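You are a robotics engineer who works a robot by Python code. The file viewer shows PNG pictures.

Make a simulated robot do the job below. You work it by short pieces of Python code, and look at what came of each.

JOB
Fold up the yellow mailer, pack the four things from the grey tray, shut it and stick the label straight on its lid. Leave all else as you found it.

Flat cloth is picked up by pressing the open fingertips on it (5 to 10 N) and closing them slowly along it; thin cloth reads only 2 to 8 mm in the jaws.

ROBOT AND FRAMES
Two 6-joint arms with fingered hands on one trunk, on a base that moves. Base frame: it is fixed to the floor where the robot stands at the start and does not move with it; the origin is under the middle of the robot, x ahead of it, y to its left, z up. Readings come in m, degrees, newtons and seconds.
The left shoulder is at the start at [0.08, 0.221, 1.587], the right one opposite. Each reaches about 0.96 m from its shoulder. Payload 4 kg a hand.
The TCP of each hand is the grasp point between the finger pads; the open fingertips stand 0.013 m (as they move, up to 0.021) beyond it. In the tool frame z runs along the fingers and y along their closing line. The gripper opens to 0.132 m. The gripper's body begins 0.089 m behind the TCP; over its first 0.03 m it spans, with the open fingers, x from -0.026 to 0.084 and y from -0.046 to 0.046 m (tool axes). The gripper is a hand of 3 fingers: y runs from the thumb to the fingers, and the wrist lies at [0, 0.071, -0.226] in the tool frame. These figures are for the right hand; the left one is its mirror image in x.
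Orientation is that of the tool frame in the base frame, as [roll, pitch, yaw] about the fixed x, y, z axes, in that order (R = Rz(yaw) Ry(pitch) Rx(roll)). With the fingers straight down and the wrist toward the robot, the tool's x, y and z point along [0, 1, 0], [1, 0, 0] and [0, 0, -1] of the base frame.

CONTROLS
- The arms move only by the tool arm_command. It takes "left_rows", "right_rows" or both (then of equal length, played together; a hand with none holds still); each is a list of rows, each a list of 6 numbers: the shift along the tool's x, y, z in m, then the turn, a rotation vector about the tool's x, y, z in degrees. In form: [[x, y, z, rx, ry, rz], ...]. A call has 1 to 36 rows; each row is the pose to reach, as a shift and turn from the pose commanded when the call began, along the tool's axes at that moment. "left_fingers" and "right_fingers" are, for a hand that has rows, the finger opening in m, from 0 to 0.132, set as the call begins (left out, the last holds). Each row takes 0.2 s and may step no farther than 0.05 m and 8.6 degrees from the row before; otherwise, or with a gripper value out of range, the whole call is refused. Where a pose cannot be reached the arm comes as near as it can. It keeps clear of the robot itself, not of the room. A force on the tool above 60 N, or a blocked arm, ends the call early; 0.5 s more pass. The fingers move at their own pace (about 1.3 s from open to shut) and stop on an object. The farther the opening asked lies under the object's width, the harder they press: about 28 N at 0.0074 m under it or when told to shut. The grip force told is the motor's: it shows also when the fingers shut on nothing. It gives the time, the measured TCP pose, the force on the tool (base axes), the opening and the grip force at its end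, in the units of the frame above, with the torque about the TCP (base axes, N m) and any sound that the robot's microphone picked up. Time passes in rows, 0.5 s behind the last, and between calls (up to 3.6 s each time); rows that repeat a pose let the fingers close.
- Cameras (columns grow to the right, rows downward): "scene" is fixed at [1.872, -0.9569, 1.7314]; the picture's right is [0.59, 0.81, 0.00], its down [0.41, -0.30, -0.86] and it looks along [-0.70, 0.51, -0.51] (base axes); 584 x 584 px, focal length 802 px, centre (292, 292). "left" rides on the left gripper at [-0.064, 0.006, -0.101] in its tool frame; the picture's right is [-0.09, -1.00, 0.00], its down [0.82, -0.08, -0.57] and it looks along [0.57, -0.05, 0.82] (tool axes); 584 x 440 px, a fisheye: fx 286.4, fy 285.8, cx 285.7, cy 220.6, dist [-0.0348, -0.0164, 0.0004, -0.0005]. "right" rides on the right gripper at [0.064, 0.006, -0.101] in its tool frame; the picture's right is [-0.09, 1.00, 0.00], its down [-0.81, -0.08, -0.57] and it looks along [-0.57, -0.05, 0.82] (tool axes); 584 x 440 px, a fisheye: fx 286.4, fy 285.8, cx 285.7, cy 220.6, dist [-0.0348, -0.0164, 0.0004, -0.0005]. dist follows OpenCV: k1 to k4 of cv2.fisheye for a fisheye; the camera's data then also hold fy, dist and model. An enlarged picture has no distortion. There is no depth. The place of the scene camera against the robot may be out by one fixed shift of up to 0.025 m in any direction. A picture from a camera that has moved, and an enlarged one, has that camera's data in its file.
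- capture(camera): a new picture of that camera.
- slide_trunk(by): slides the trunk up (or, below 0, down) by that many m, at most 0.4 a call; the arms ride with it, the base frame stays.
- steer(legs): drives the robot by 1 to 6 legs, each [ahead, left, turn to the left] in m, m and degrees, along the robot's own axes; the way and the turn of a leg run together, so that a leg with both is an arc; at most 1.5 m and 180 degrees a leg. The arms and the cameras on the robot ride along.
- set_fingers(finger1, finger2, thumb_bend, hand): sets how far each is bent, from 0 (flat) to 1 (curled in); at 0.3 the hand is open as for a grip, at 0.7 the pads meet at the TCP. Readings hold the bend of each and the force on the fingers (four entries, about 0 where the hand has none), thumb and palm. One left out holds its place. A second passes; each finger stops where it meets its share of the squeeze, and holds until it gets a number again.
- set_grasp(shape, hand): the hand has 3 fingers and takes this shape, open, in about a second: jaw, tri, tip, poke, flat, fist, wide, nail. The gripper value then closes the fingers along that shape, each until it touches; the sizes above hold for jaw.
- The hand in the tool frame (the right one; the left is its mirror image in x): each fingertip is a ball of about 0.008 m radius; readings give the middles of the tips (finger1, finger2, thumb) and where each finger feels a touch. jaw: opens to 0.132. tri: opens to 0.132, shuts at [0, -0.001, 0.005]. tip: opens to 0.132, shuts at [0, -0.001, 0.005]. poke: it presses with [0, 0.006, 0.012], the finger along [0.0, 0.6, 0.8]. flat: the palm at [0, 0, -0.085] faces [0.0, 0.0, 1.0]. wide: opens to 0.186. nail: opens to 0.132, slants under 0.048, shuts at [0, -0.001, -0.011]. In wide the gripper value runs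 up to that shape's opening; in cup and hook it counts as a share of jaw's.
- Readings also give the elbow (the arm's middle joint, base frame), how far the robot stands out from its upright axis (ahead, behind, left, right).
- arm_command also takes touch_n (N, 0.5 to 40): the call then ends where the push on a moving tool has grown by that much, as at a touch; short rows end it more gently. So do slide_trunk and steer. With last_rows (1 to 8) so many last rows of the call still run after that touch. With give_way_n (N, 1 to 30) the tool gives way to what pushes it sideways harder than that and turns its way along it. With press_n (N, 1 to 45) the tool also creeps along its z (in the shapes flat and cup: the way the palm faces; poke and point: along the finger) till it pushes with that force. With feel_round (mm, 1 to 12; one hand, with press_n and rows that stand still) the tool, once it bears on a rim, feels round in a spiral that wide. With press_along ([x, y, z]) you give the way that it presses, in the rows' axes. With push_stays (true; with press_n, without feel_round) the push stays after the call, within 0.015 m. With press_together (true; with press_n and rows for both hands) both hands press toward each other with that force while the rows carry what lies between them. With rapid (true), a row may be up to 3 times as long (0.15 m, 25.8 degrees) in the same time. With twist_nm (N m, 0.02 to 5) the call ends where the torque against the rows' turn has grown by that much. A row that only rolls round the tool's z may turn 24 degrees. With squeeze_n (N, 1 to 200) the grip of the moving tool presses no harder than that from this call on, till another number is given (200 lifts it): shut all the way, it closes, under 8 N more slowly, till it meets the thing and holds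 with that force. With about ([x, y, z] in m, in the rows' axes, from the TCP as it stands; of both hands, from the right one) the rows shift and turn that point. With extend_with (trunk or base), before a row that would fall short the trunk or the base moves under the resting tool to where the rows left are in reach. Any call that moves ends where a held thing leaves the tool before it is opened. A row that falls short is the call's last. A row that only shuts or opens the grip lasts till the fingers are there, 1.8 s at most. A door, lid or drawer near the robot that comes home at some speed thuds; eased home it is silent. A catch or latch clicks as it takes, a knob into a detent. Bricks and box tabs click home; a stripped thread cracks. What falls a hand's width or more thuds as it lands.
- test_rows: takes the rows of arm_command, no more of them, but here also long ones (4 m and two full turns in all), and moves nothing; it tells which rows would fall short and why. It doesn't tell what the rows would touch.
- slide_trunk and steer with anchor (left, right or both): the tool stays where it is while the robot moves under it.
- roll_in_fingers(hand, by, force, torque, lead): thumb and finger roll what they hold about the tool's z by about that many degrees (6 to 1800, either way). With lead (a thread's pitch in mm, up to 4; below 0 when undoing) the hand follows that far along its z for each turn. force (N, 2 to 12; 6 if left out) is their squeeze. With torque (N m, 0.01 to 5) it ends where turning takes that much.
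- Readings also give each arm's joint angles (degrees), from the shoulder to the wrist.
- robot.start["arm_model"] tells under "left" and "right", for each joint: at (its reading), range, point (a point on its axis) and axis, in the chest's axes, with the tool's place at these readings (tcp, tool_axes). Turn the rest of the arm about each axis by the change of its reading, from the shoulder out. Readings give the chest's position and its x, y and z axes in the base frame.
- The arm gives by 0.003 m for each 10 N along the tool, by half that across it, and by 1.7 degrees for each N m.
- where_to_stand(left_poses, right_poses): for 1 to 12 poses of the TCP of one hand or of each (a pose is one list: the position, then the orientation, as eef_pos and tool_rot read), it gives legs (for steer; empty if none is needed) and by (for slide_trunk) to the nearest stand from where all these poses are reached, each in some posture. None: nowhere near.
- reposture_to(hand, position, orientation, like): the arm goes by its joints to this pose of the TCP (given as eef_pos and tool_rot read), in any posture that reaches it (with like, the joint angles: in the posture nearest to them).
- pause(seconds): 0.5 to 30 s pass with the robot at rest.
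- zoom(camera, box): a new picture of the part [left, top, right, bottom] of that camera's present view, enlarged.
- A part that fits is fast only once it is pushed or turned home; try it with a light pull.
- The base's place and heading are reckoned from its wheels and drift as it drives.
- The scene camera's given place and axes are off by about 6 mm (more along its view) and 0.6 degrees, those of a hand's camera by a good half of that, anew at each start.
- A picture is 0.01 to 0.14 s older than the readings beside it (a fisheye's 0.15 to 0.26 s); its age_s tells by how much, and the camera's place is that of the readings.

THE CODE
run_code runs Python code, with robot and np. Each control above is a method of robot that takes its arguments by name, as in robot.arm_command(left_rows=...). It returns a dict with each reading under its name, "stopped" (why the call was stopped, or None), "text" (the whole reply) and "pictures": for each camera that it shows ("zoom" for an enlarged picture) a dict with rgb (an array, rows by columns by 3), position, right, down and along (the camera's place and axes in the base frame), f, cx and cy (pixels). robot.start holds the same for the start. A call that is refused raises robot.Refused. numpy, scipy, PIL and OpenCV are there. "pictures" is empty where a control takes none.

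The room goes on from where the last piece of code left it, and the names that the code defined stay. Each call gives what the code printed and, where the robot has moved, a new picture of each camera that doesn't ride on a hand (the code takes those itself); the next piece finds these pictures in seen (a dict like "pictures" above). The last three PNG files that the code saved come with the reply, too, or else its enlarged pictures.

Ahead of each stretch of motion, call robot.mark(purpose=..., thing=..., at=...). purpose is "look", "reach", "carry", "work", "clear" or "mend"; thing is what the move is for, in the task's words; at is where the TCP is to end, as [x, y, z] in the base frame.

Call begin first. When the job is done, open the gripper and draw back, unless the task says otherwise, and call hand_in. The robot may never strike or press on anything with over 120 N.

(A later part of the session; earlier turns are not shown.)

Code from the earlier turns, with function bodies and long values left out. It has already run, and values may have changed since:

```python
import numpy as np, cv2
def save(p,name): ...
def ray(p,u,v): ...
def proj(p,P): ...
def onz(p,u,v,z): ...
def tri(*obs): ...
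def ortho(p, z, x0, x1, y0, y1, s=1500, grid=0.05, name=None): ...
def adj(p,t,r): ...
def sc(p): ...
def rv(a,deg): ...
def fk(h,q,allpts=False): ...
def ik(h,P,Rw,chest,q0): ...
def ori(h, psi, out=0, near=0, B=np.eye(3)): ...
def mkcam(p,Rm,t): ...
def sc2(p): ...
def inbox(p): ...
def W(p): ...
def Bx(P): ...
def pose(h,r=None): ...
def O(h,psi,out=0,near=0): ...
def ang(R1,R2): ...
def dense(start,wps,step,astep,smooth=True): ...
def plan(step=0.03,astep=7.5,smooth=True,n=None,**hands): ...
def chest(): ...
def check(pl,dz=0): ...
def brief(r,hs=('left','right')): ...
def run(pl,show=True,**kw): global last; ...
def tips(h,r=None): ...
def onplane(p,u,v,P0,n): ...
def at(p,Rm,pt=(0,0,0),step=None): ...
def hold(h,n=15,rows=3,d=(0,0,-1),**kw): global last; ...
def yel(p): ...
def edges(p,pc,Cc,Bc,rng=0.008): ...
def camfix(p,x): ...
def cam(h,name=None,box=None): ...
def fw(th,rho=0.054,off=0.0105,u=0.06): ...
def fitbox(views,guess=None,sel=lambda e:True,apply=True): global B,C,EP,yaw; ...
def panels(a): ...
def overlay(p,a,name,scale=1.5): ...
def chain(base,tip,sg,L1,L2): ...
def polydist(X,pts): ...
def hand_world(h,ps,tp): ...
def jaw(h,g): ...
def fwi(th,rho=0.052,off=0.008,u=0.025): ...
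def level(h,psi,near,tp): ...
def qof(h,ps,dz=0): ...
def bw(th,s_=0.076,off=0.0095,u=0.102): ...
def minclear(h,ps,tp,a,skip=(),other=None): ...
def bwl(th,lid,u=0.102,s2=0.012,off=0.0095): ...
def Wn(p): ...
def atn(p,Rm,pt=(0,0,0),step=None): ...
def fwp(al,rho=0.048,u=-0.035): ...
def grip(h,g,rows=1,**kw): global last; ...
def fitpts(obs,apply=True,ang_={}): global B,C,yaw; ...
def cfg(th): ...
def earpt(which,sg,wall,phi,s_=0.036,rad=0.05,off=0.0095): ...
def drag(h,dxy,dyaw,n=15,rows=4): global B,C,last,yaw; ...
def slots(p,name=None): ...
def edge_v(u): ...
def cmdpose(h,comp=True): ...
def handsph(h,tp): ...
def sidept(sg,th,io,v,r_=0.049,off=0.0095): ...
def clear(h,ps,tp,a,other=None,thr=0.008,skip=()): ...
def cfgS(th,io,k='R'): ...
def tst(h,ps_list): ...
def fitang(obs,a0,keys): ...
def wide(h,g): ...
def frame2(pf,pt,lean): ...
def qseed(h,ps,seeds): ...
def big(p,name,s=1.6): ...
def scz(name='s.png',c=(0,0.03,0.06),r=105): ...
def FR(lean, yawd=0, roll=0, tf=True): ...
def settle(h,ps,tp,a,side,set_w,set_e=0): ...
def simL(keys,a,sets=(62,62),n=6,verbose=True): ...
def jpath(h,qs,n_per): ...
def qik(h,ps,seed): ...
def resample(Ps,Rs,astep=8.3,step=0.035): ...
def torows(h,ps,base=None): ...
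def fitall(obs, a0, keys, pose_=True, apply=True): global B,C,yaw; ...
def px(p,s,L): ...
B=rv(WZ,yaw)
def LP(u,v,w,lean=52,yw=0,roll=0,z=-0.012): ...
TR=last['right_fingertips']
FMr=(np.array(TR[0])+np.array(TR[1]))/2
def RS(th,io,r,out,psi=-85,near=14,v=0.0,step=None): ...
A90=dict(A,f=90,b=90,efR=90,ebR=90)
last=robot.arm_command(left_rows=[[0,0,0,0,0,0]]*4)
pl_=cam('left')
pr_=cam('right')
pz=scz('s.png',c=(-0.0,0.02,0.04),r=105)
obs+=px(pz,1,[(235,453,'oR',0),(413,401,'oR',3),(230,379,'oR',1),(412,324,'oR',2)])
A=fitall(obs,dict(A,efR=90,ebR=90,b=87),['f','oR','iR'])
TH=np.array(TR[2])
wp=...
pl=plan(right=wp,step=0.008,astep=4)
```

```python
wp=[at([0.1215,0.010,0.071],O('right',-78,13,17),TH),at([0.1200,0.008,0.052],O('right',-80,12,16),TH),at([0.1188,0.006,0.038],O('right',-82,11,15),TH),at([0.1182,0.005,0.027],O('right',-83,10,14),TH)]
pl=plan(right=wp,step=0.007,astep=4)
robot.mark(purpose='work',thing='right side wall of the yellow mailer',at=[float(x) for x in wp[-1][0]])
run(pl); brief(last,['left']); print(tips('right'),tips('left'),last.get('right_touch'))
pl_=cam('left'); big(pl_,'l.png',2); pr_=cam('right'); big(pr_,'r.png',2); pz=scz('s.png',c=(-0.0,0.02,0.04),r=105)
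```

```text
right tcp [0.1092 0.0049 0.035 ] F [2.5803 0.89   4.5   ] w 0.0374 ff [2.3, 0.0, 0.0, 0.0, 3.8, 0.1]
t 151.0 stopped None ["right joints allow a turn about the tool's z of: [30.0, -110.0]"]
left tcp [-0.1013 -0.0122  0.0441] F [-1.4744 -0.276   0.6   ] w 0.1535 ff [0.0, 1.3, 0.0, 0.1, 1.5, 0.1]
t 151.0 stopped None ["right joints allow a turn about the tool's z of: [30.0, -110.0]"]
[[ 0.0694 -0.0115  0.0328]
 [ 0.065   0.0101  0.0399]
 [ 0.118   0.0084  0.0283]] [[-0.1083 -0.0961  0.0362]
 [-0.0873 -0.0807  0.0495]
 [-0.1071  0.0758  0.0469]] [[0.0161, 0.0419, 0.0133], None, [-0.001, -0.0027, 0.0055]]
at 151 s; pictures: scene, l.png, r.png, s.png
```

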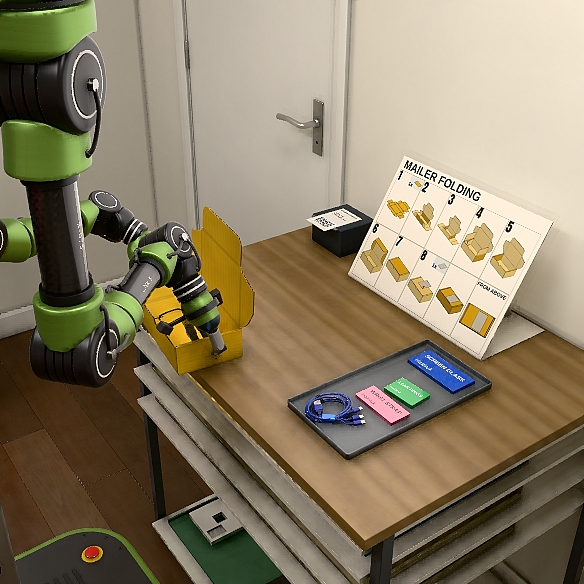

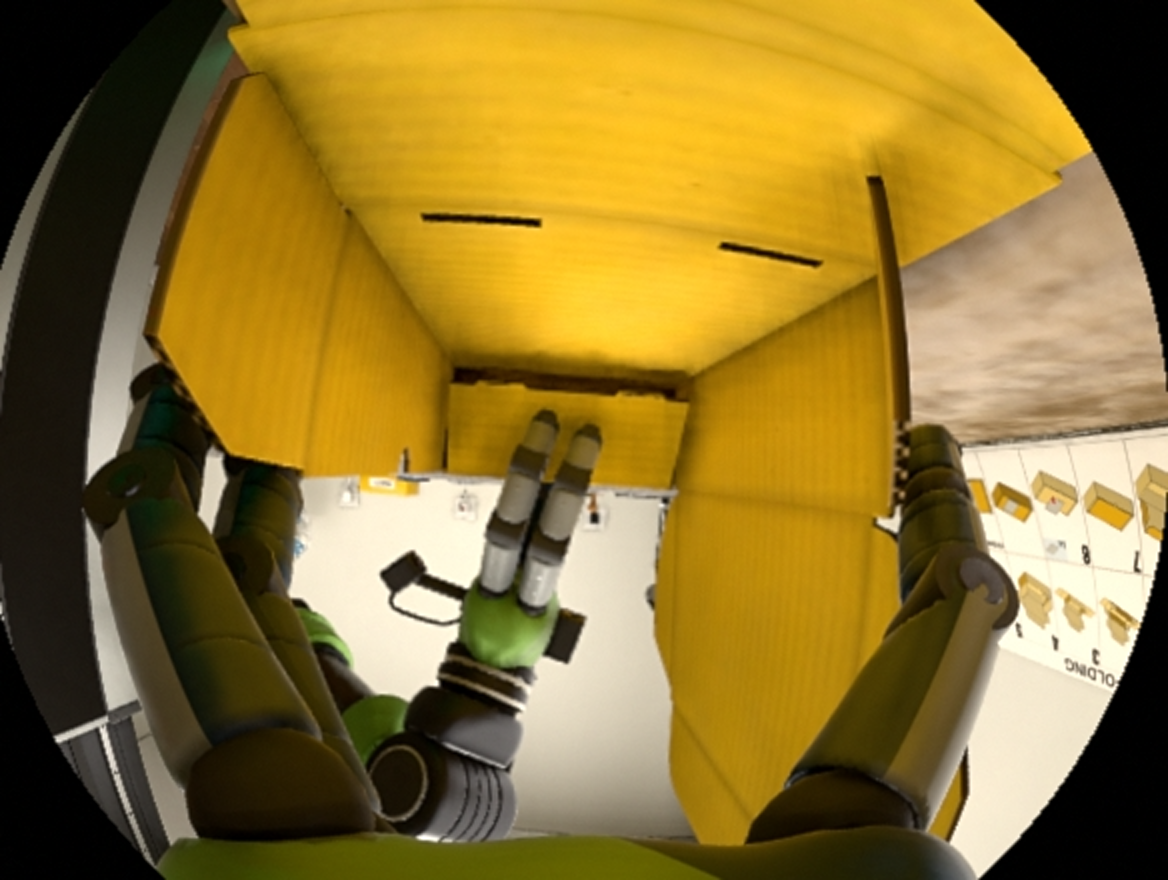

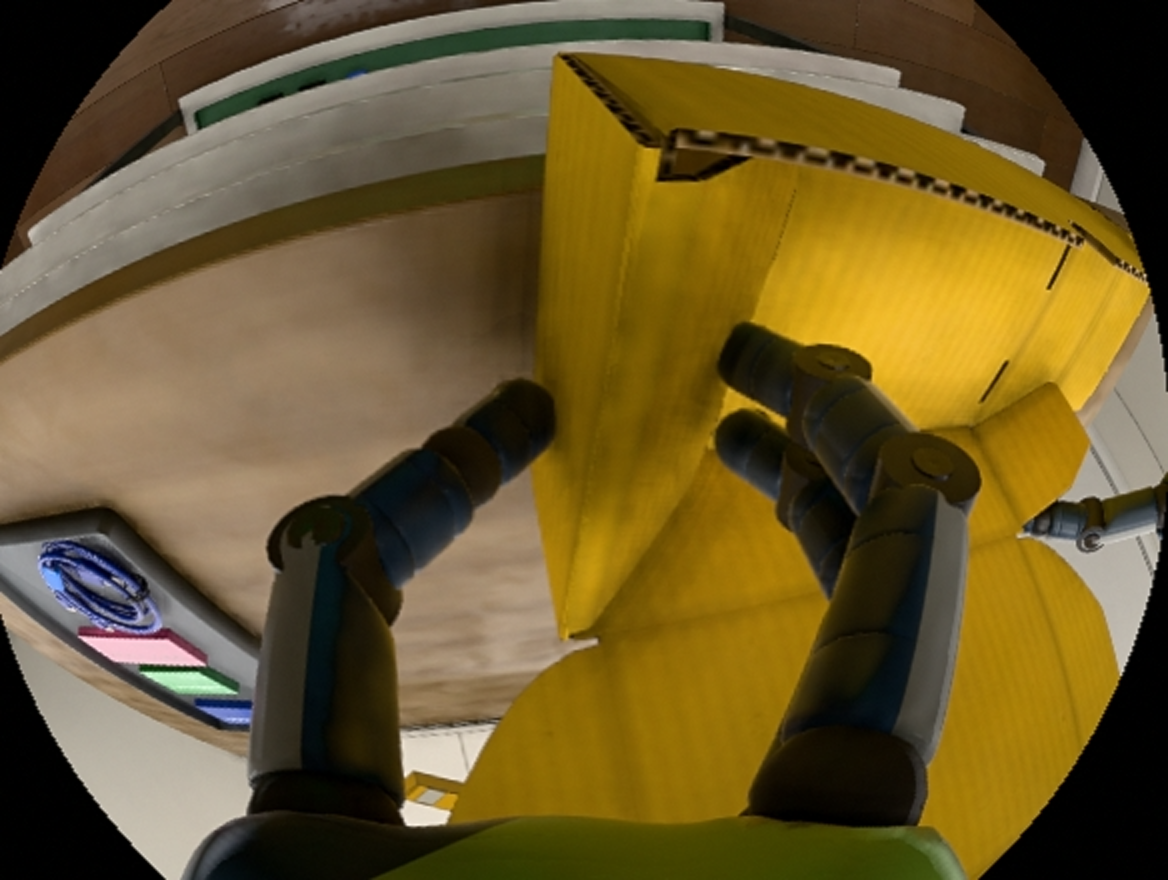

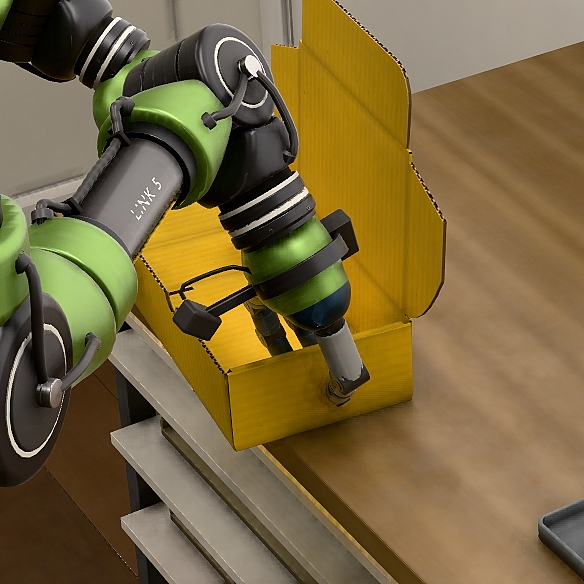

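```python
P0,R0=pose('right')
robot.mark(purpose='work',thing='right side wall of the yellow mailer',at=[float(x) for x in P0])
pl=plan(right=[(P0+B@[-0.002,0,-0.002],R0)],n=8)
run(pl,right_fingers=0.002); brief(last,['left']); print(tips('right'),last['right_fingertips'],last.get('right_touch'))
pl_=cam('left'); big(pl_,'l.png',2); pr_=cam('right'); big(pr_,'r.png',2); pzl=cam('left','lz.png',[205,130,365,290])
```

```text
right tcp [0.1103 0.0033 0.0307] F [ 4.8899  0.5086 -0.4   ] w 0.0212 ff [8.6, 9.7, 0.0, 0.0, 23.4, 0.0]
t 152.8 stopped None ["right joints allow a turn about the tool's z of: [30.0, -110.0]"]
left tcp [-0.1032 -0.0103  0.0435] F [-4.6992  0.6463  1.3   ] w 0.1538 ff [0.0, 1.3, 0.0, 0.0, 3.6, 0.1]
t 152.8 stopped None ["right joints allow a turn about the tool's z of: [30.0, -110.0]"]
[[ 0.0783 -0.0125  0.0281]
 [ 0.0797  0.0115  0.0346]
 [ 0.11    0.0034  0.0302]] [[0.0119, 0.0335, 0.0042], [-0.0126, 0.0291, 0.0035], [0.0, 0.0002, 0.0005]] [[0.0119, 0.0284, 0.0053], [-0.0104, 0.0238, 0.0048], [-0.0013, 0.0059, 0.0016]]
at 153 s; pictures: scene, l.png, r.png, lz.png
```

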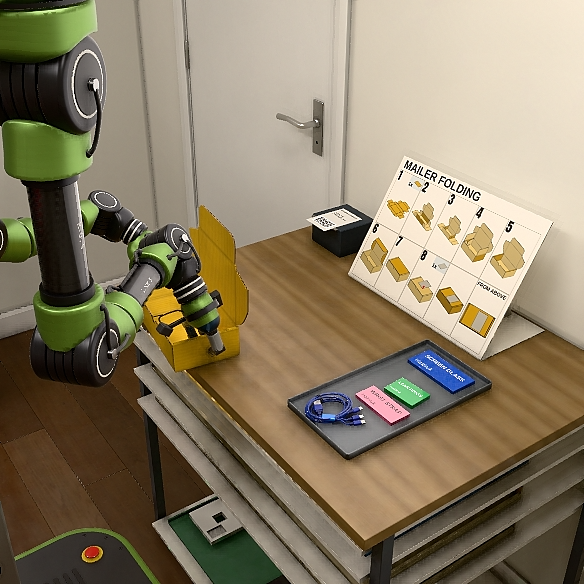

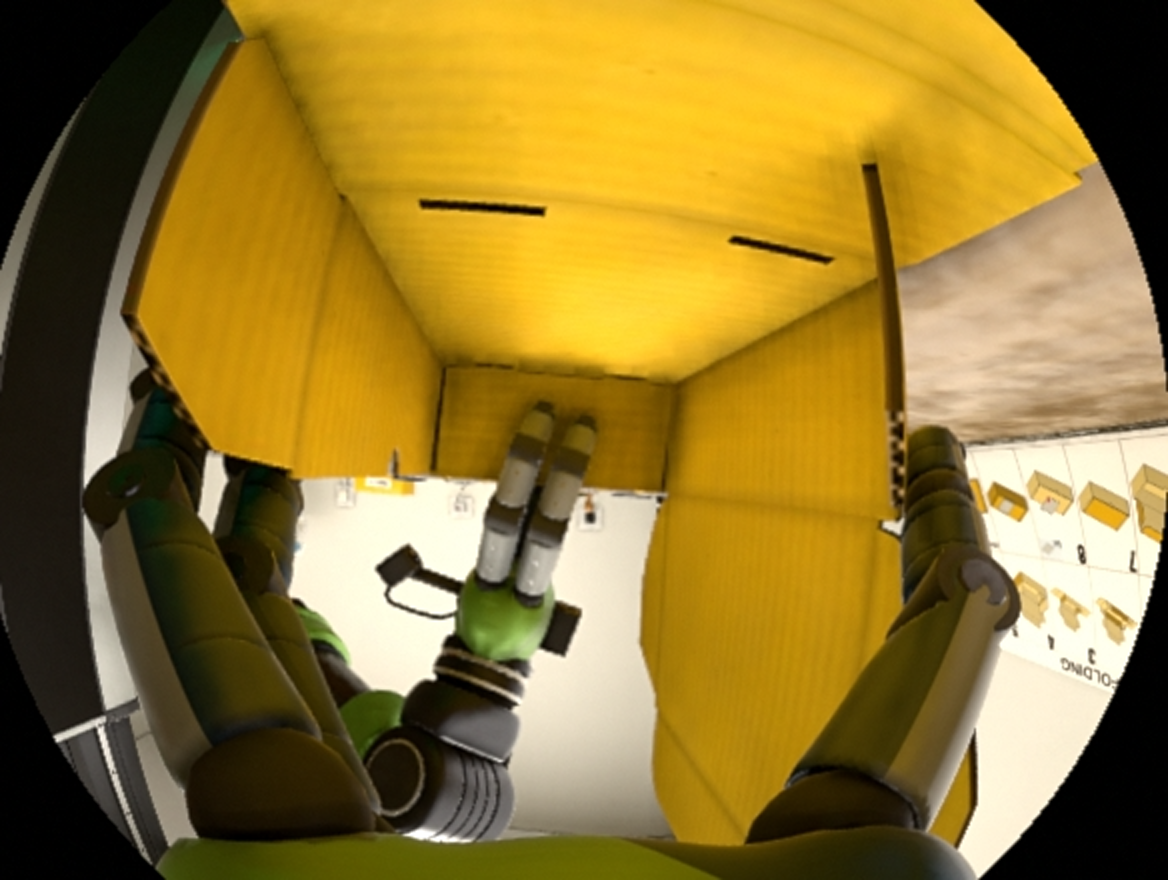

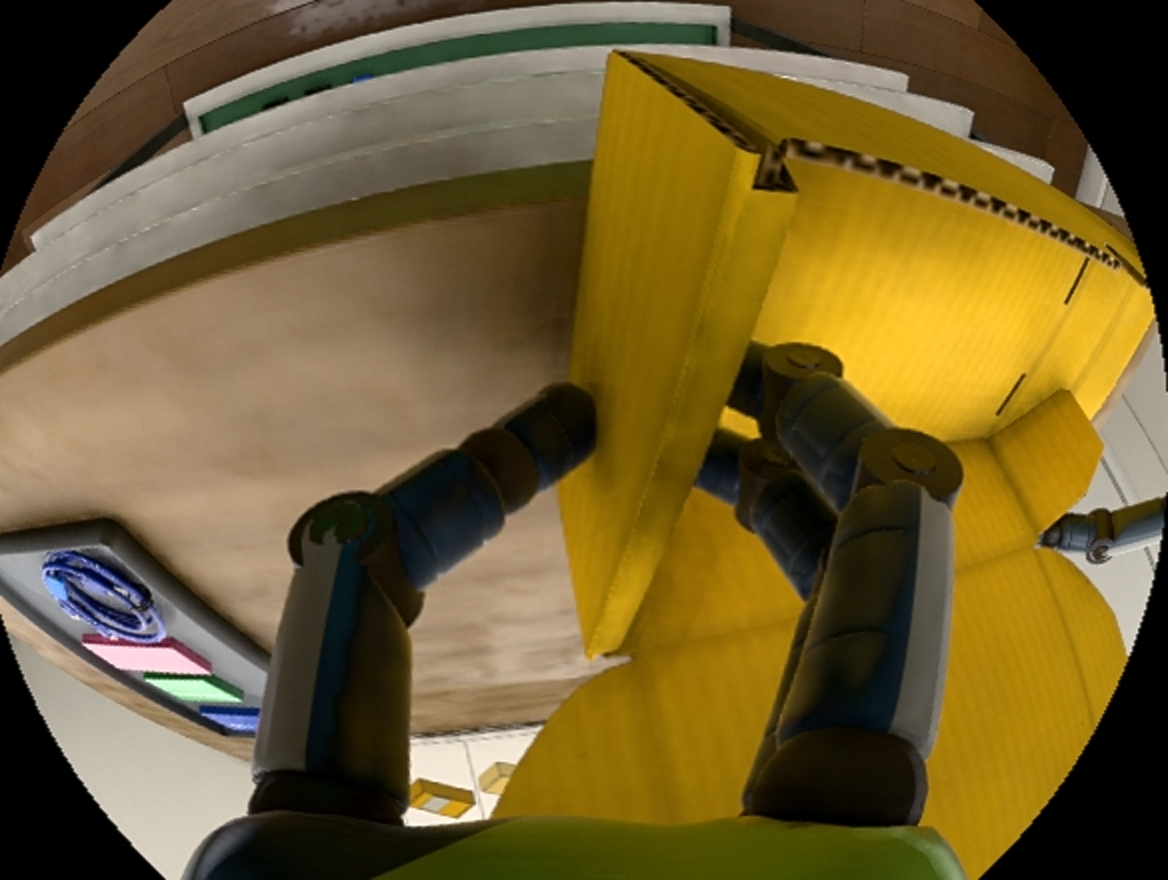

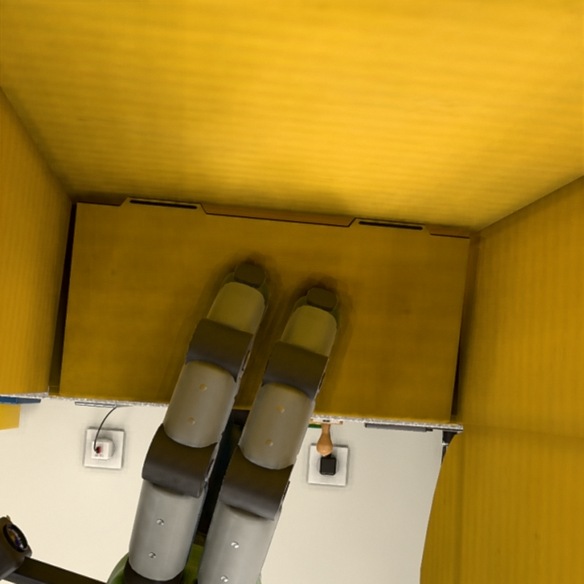

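```python
print(last['text'])
obs=px(pl_,2,[(483,208,None,(-.1025,-.0355,0)),(780,250,None,(-.1025,.0355,0)),(431,471,'f',2),(1083,176,'oL',2),(444,367,'iR',1),(672,386,'iR',2),(342,196,'base',0),(291,475,'efL',5)])
obs+=px(pr_,2,[(611,50,'oR',0),(752,152,'oR',1),(590,658,'oR',2),(785,140,'f',2)])
A=fitall(obs,dict(A,iR=160),['f','oR','iR'])
print(tips('right'))
overlay(pzl,A,'lz.png',1.6); pzr=cam('right','rz.png',[330,30,450,150])
```

```text
clock: 152.8
left_eef_pos: [0.5733, -0.3084, 0.8472]
left_tool_rot: [179.9, -52.1, -8.4]
left_wrist_force: [-4.5, 1.5, 1.3]
left_ft_torque: [-0.06, -0.04, 0.26]
left_gripper_width: 0.1538
left_finger_force: 5.0
left_shape: wide
left_bend: [0.21, 0.33, 0.31]
left_finger forces: [0.0, 1.3, 0.0, 0.0, 3.6, 0.1]
left_fingertips: [[-0.012, 0.0836, -0.0023], [0.0117, 0.0688, 0.0063], [-0.0005, -0.0885, -0.0044]]
left_touch: [-, [0.0096, 0.0599, -0.0153], [0.0029, -0.0729, -0.0201]]
left_joint angles: [23.3, -9.8, 0.0, 91.5, 63.0, -71.8, 153.6]
left_elbow: [0.5109, -0.6604, 1.0715]
right_eef_pos: [0.7857, -0.3344, 0.8344]
right_tool_rot: [171.9, 15.2, -93.4]
right_wrist_force: [4.9, -0.4, -0.4]
right_ft_torque: [-0.01, 0.05, -0.04]
right_gripper_width: 0.0212
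right_finger_force: 27.8
right_shape: jaw
right_bend: [0.55, 0.57, 0.72]
right_finger forces: [8.6, 9.7, 0.0, 0.0, 23.4, 0.0]
right_fingertips: [[0.0119, 0.0335, 0.0042], [-0.0126, 0.0291, 0.0035], [0.0, 0.0002, 0.0005]]
right_touch: [[0.0119, 0.0284, 0.0053], [-0.0104, 0.0238, 0.0048], [-0.0013, 0.0059, 0.0016]]
right_joint angles: [-39.5, -9.0, 0.0, 103.1, -34.1, -103.9, -49.7]
right_elbow: [0.9556, -0.6653, 1.0747]
right joints allow a turn about the tool's z of: [30.0, -110.0]
trunk travel left (down, up): [-0.703, 0.137]
robot x, y, heading: [0.7189, -0.7222, 88.7]
stands out: [0.511, 0.29, 0.408, 0.321]
chest position: [0.7205, -0.7203, 1.45]
chest axes: [[0.0244, 0.9997, -0.0013], [-0.9997, 0.0244, -0.0003], [-0.0003, 0.0013, 1.0]]
shift [-0.0086 -0.0012  0.    ] turn -1.37 C [ 0.668  -0.3169  0.8037] yaw -11.98 {'f': np.float64(86.9), 'oR': np.float64(91.1), 'iR': np.float64(158.8)} [  0.    0.1   4.5   1.   -1.9   1.1   3.    6.1   1.4  -0.2   0.5   0.1  -2.8  -2.   -0.7   1.7   0.3   0.1  -0.4  -1.2   2.9  -5.5 -11.1   0.2]
[[ 0.0871 -0.0092  0.0281]
 [ 0.088   0.0148  0.0346]
 [ 0.1185  0.0074  0.0302]]
at 153 s; pictures: lz.png, rz.png
```

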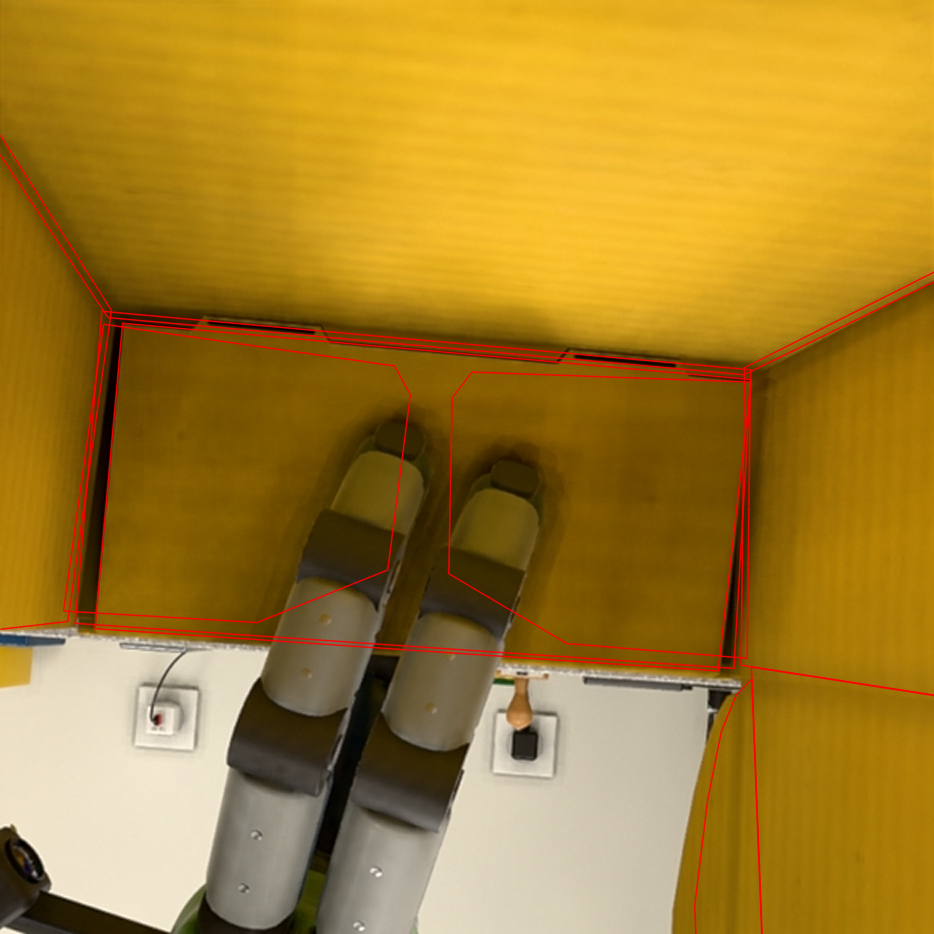

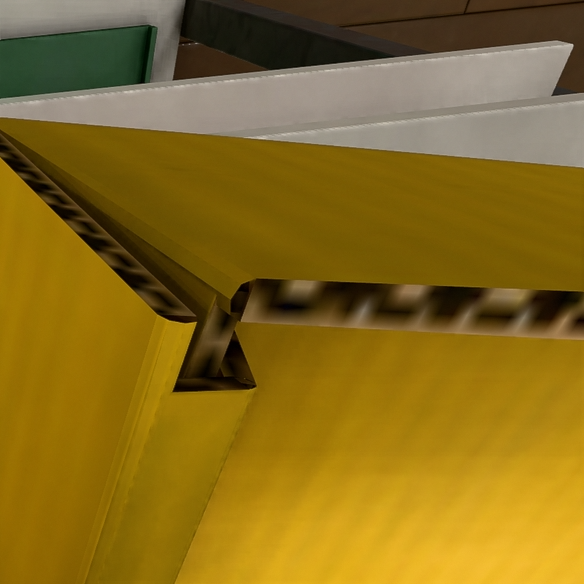

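```python
z1=cam('left','z1.png',[215,155,290,230]); z2=cam('left','z2.png',[275,160,350,235]); z3=cam('right','z3.png',[250,230,380,360])
```

```text
at 153 s; pictures: z1.png, z2.png, z3.png
```

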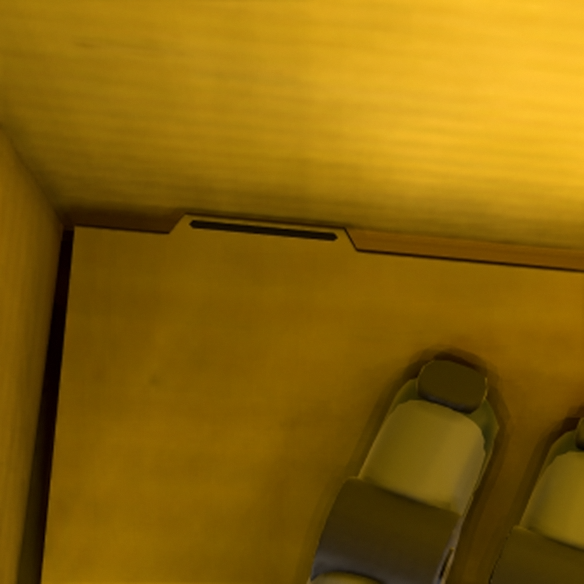

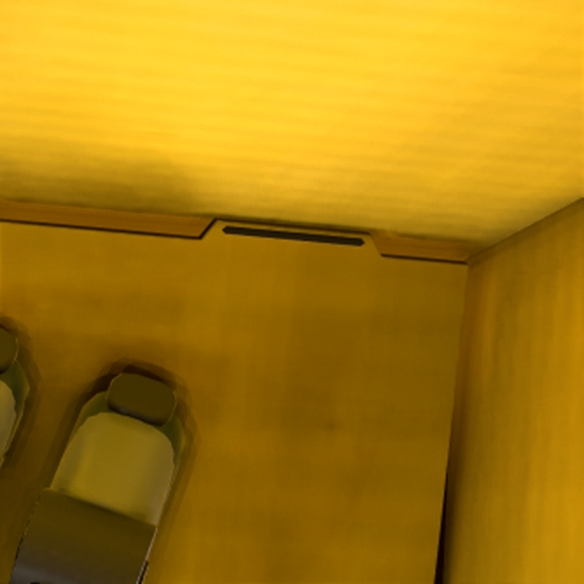

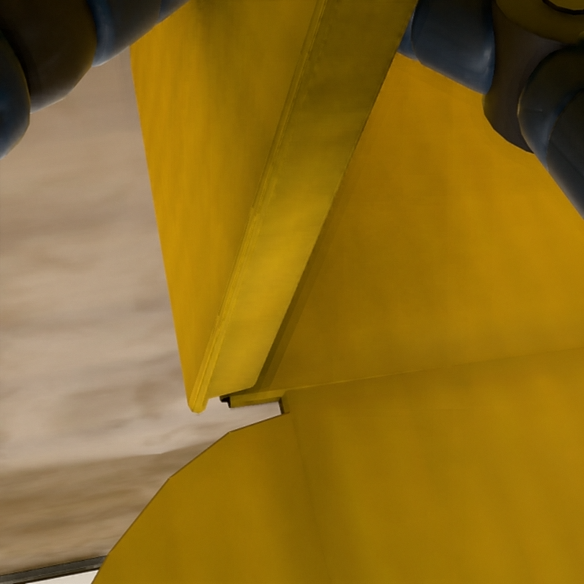

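```python
robot.mark(purpose='work',thing='right side wall of the yellow mailer',at=[float(x) for x in pose('right')[0]+[0.002,0,-0.017]])
last=robot.set_fingers(hand='right',finger1=0.51,finger2=0.53); brief(last); print(last['right_fingertips'],last['right_bend'],tips('right'))
TH=np.array(last['right_fingertips'][2]); TR=last['right_fingertips']
t_=tips('right')
wp=[at([t_[2][0],0.005,0.0155],O('right',-84,4,12),TH)]
pl=plan(right=wp,step=0.005,astep=2); check(pl)
print(np.round([Bx(wp[0][0]+wp[0][1]@t) for t in TR],4))
```

```text
left tcp [-0.0936 -0.0117  0.0442] F [-2.0514  0.996   0.6   ] w 0.1537 ff [0.0, 1.1, 0.1, 0.0, 2.4, 0.0]
right tcp [0.1177 0.0077 0.0319] F [ 2.1225 -0.3675  0.2   ] w 0.0333 ff [1.4, 0.3, 0.0, 0.0, 3.9, 0.0]
t 153.9 stopped None []
[[0.0115, 0.0444, 0.0037], [-0.0118, 0.0381, 0.0036], [0.0002, -0.0016, 0.0033]] [0.48, 0.52, 0.7] [[ 0.0755 -0.0107  0.0314]
 [ 0.0782  0.0127  0.0367]
 [ 0.1186  0.0086  0.0284]]
right rows 4 err 0.0 min margin (5, array([ -41.,   -5.,    0.,   96.,  -35., -110.,  -47.])) end [ -41.   -5.    0.   96.  -35. -110.  -47.]
every row is in reach
right fingertips at the last pose, as now bent (base frame): [[0.739, -0.346, 0.819], [0.747, -0.323, 0.824], [0.786, -0.338, 0.82]]
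[[ 0.0742 -0.0113  0.0148]
 [ 0.078   0.0121  0.0196]
 [ 0.1186  0.005   0.0155]]
at 154 s; pictures: scene
```

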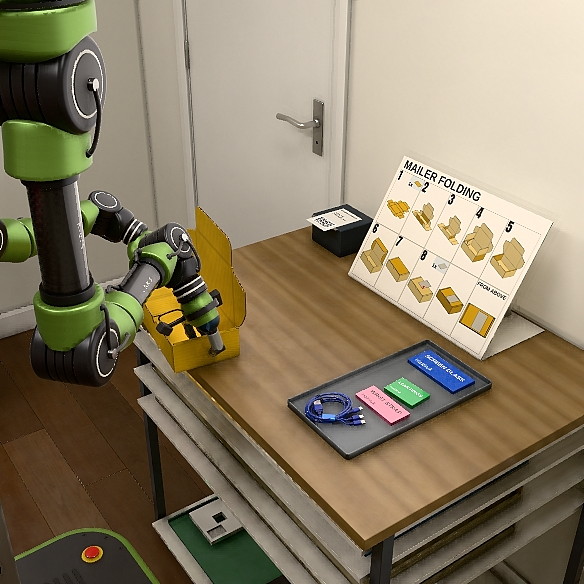

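```python
wp=[at([0.1180,0.004,0.0145],O('right',-82,3,11),TH)]
pl=plan(right=wp,step=0.005,astep=2.5); check(pl); print(np.round([Bx(wp[0][0]+wp[0][1]@t) for t in TR],4))
run(pl); print(tips('right'))
if not last['stopped']:
    grip('right',0.0,rows=7); brief(last,['left']); print(tips('right'),last.get('right_touch'))
pl_=cam('left'); big(pl_,'l.png',2); pr_=cam('right'); big(pr_,'r.png',2); pzl=cam('left','lz.png',[205,130,365,290])
```

```text
right rows 4 err 0.0 min margin (5, array([ -41.,   -4.,    0.,   95.,  -36., -110.,  -49.])) end [ -41.   -4.    0.   95.  -36. -110.  -49.]
every row is in reach
right fingertips at the last pose, as now bent (base frame): [[0.738, -0.348, 0.817], [0.746, -0.325, 0.822], [0.785, -0.339, 0.819]]
[[ 0.0741 -0.0136  0.013 ]
 [ 0.0771  0.0099  0.0175]
 [ 0.118   0.004   0.0145]]
right tcp [0.1155 0.0047 0.0201] F [ 4.162  -0.3438  4.2   ] w 0.0302 ff [0.4, 2.2, 0.0, 0.0, 6.2, 0.0]
t 155.1 stopped None ["right joints allow a turn about the tool's z of: [10.0, -120.0]"]
[[ 0.0765 -0.0116  0.0141]
 [ 0.0787  0.0116  0.0182]
 [ 0.1187  0.0057  0.0169]]
right tcp [0.1162 0.0029 0.0171] F [4.9386 0.3321 0.    ] w 0.014 ff [8.0, 8.8, 0.0, 0.1, 22.0, 0.0]
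t 156.9 stopped None ["right joints allow a turn about the tool's z of: [10.0, -120.0]"]
[[0.0119, 0.0268, 0.0035], [-0.0121, 0.024, 0.0035], [-0.0001, 0.0052, -0.0003]]
left tcp [-0.0947 -0.0111  0.0438] F [-5.2706  1.233   0.8   ] w 0.1538 ff [0.0, 1.6, 0.0, 0.0, 4.6, 0.0]
t 156.9 stopped None ["right joints allow a turn about the tool's z of: [10.0, -120.0]"]
[[ 0.0912 -0.0119  0.0119]
 [ 0.0906  0.0118  0.0166]
 [ 0.1111  0.0022  0.0175]] [[0.0117, 0.0217, 0.0048], [-0.0112, 0.0185, 0.0033], [-0.001, 0.0106, 0.001]]
at 157 s; pictures: scene, l.png, r.png, lz.png
```

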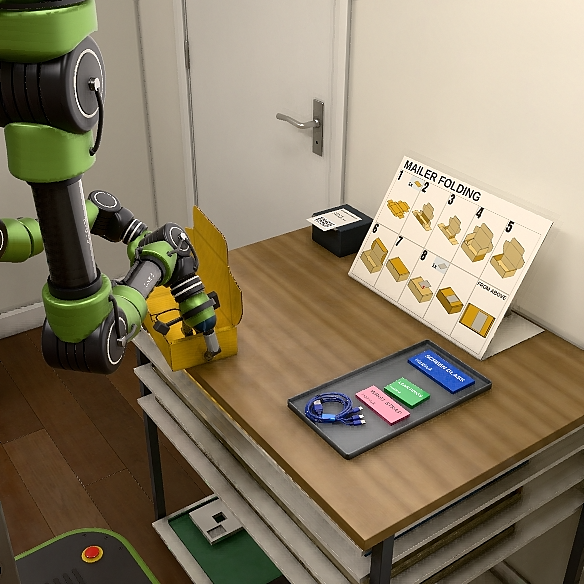

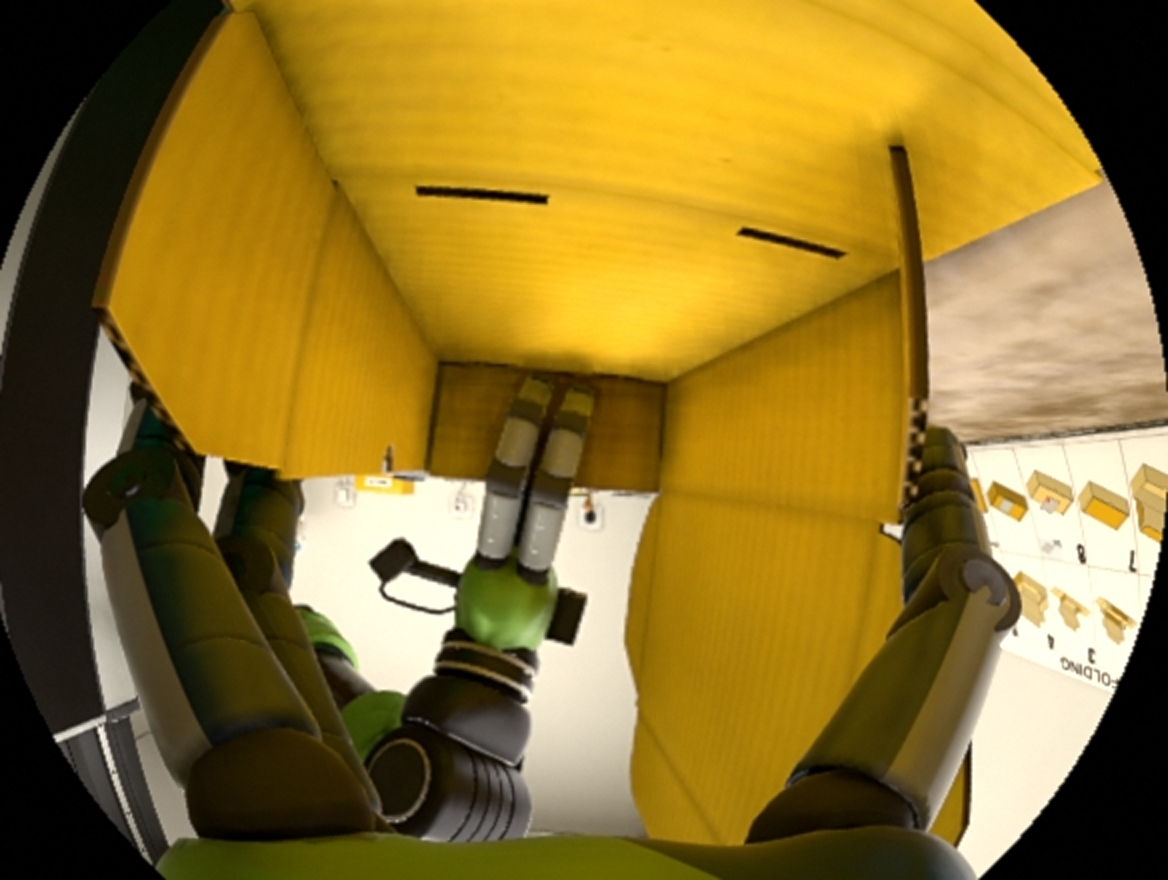

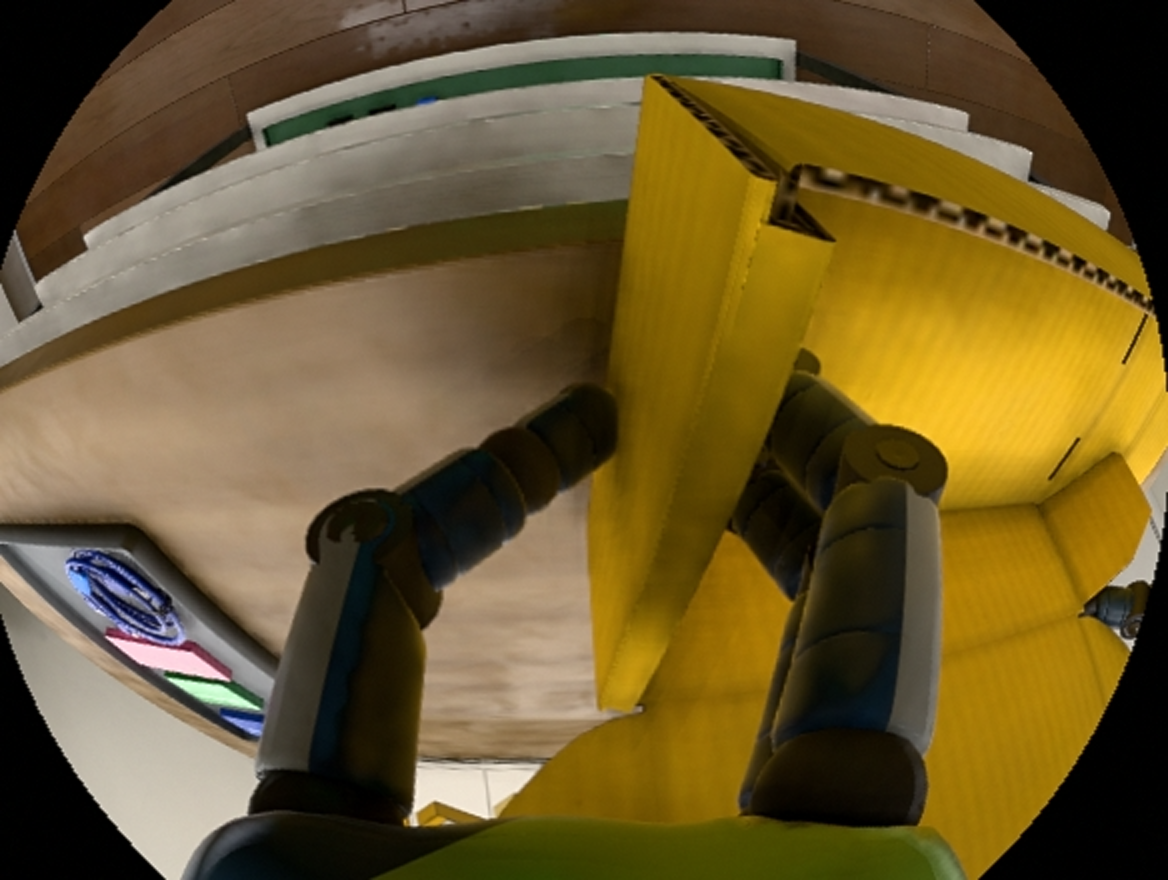

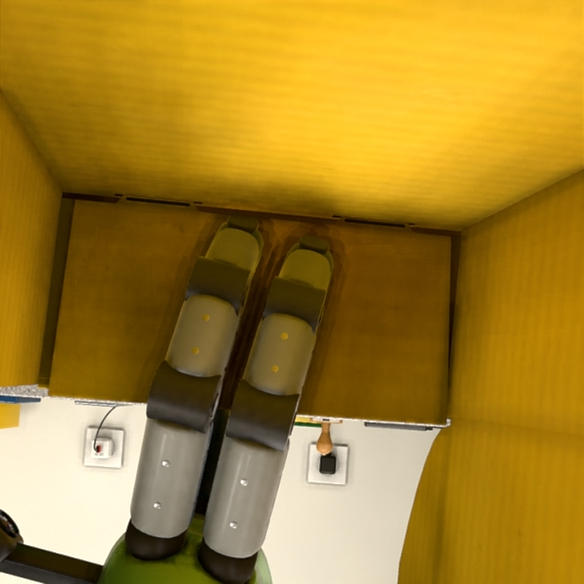

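```python
z1=cam('left','z1.png',[210,150,285,225]); z2=cam('left','z2.png',[270,155,345,230]); z3=cam('right','z3.png',[350,55,450,155])
```

```text
at 157 s; pictures: z1.png, z2.png, z3.png
```

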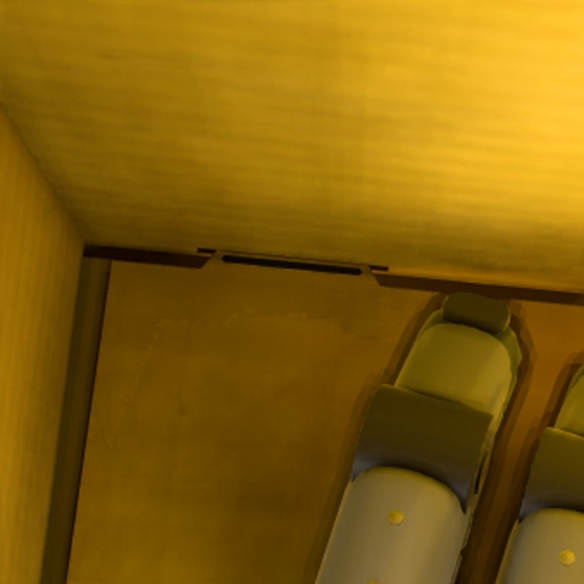

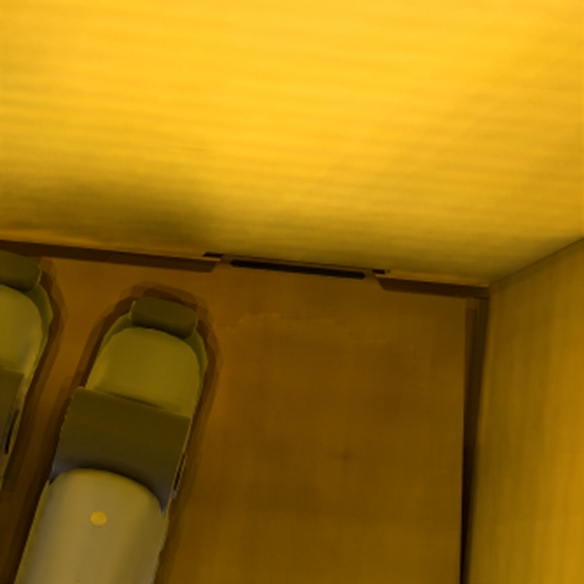

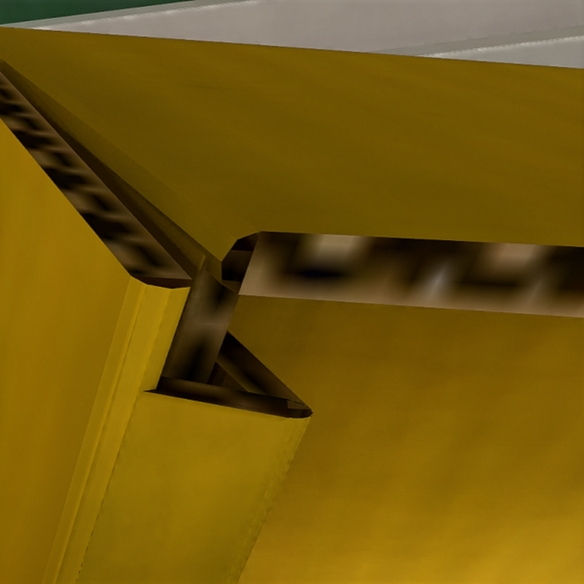

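```python
P0,R0=pose('right')
robot.mark(purpose='work',thing='right side wall of the yellow mailer',at=[float(x) for x in P0+[0,0,-0.003]])
d=R0.T@np.array([0,0,-1.])
last=robot.arm_command(right_rows=[[float(x) for x in np.r_[d*s_,0,0,0]] for s_ in (0.002,0.004,0.006,0.008,0.009)]); brief(last); print(tips('right'),last['right_fingertips'])
z1=cam('left','z1.png',[210,150,285,225]); z2=cam('left','z2.png',[270,155,345,230]); z3=cam('right','z3.png',[350,55,450,155])
```

```text
left tcp [-0.0953 -0.0123  0.044 ] F [-5.2084  0.9396  0.2   ] w 0.1539 ff [0.0, 1.4, 0.0, 0.0, 5.2, 0.1]
right tcp [0.1167 0.0024 0.0157] F [ 6.9099 -2.2142 19.2   ] w 0.014 ff [10.3, 11.2, 0.0, 0.0, 28.7, 0.0]
t 158.1 stopped None ["right joints allow a turn about the tool's z of: [10.0, -120.0]"]
[[ 0.091  -0.0127  0.012 ]
 [ 0.0924  0.0111  0.0157]
 [ 0.1116  0.0017  0.0161]] [[0.0119, 0.0276, 0.0021], [-0.0118, 0.0228, 0.0031], [-0.0001, 0.0052, -0.0003]]
at 158 s; pictures: scene, z1.png, z2.png, z3.png
```

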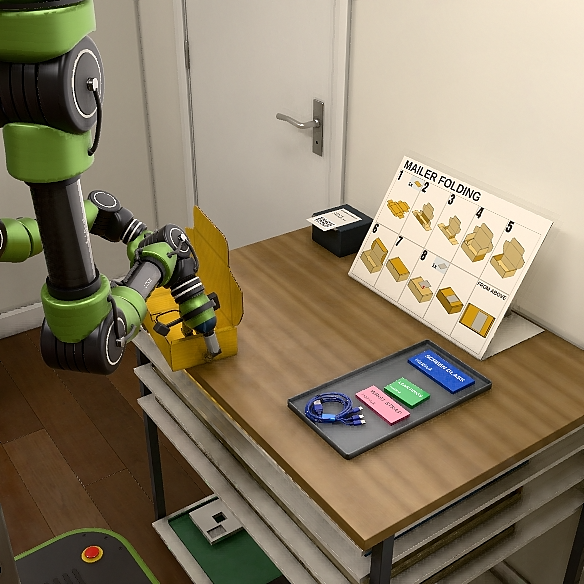

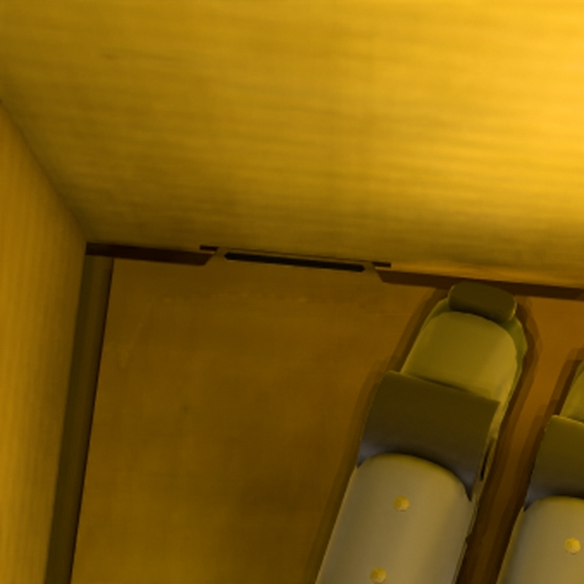

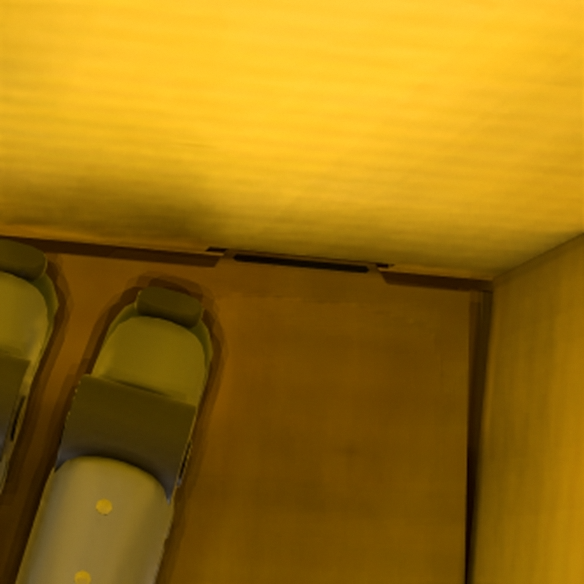

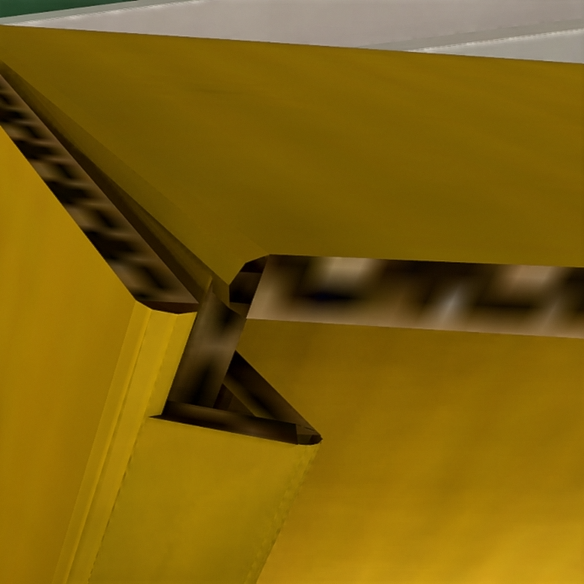

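```python
P0,R0=pose('right'); d=R0.T@np.array([0,0,1.])
last=robot.arm_command(right_rows=[[float(x) for x in np.r_[d*s_,0,0,0]] for s_ in (0.001,0.002,0.003,0.003,0.003)],right_fingers=0.0,squeeze_n=6); brief(last); print(tips('right'),last['right_fingertips'],last.get('right_touch'))
z1=cam('left','z1.png',[210,150,285,225]); z2=cam('left','z2.png',[270,155,345,230]); z3=cam('right','z3.png',[350,55,450,155])
```

```text
left tcp [-0.0954 -0.0118  0.0438] F [-4.5799  0.8684  1.4   ] w 0.1539 ff [0.1, 1.6, 0.0, 0.0, 4.5, 0.0]
right tcp [0.1156 0.0027 0.015 ] F [ 4.0404 -1.6985  8.    ] w 0.0131 ff [5.2, 1.0, 0.0, 0.1, 4.8, 0.0]
t 159.5 stopped None ["right joints allow a turn about the tool's z of: [10.0, -120.0]"]
[[ 0.0894 -0.0122  0.0095]
 [ 0.0894  0.0112  0.0143]
 [ 0.1125  0.0021  0.0127]] [[0.0118, 0.0279, 0.0039], [-0.0118, 0.0246, 0.0037], [0.0006, 0.003, 0.0023]] [[0.0147, 0.025, 0.0105], [-0.0097, 0.0179, 0.0038], [-0.0012, 0.0099, 0.0012]]
at 159 s; pictures: scene, z1.png, z2.png, z3.png
```

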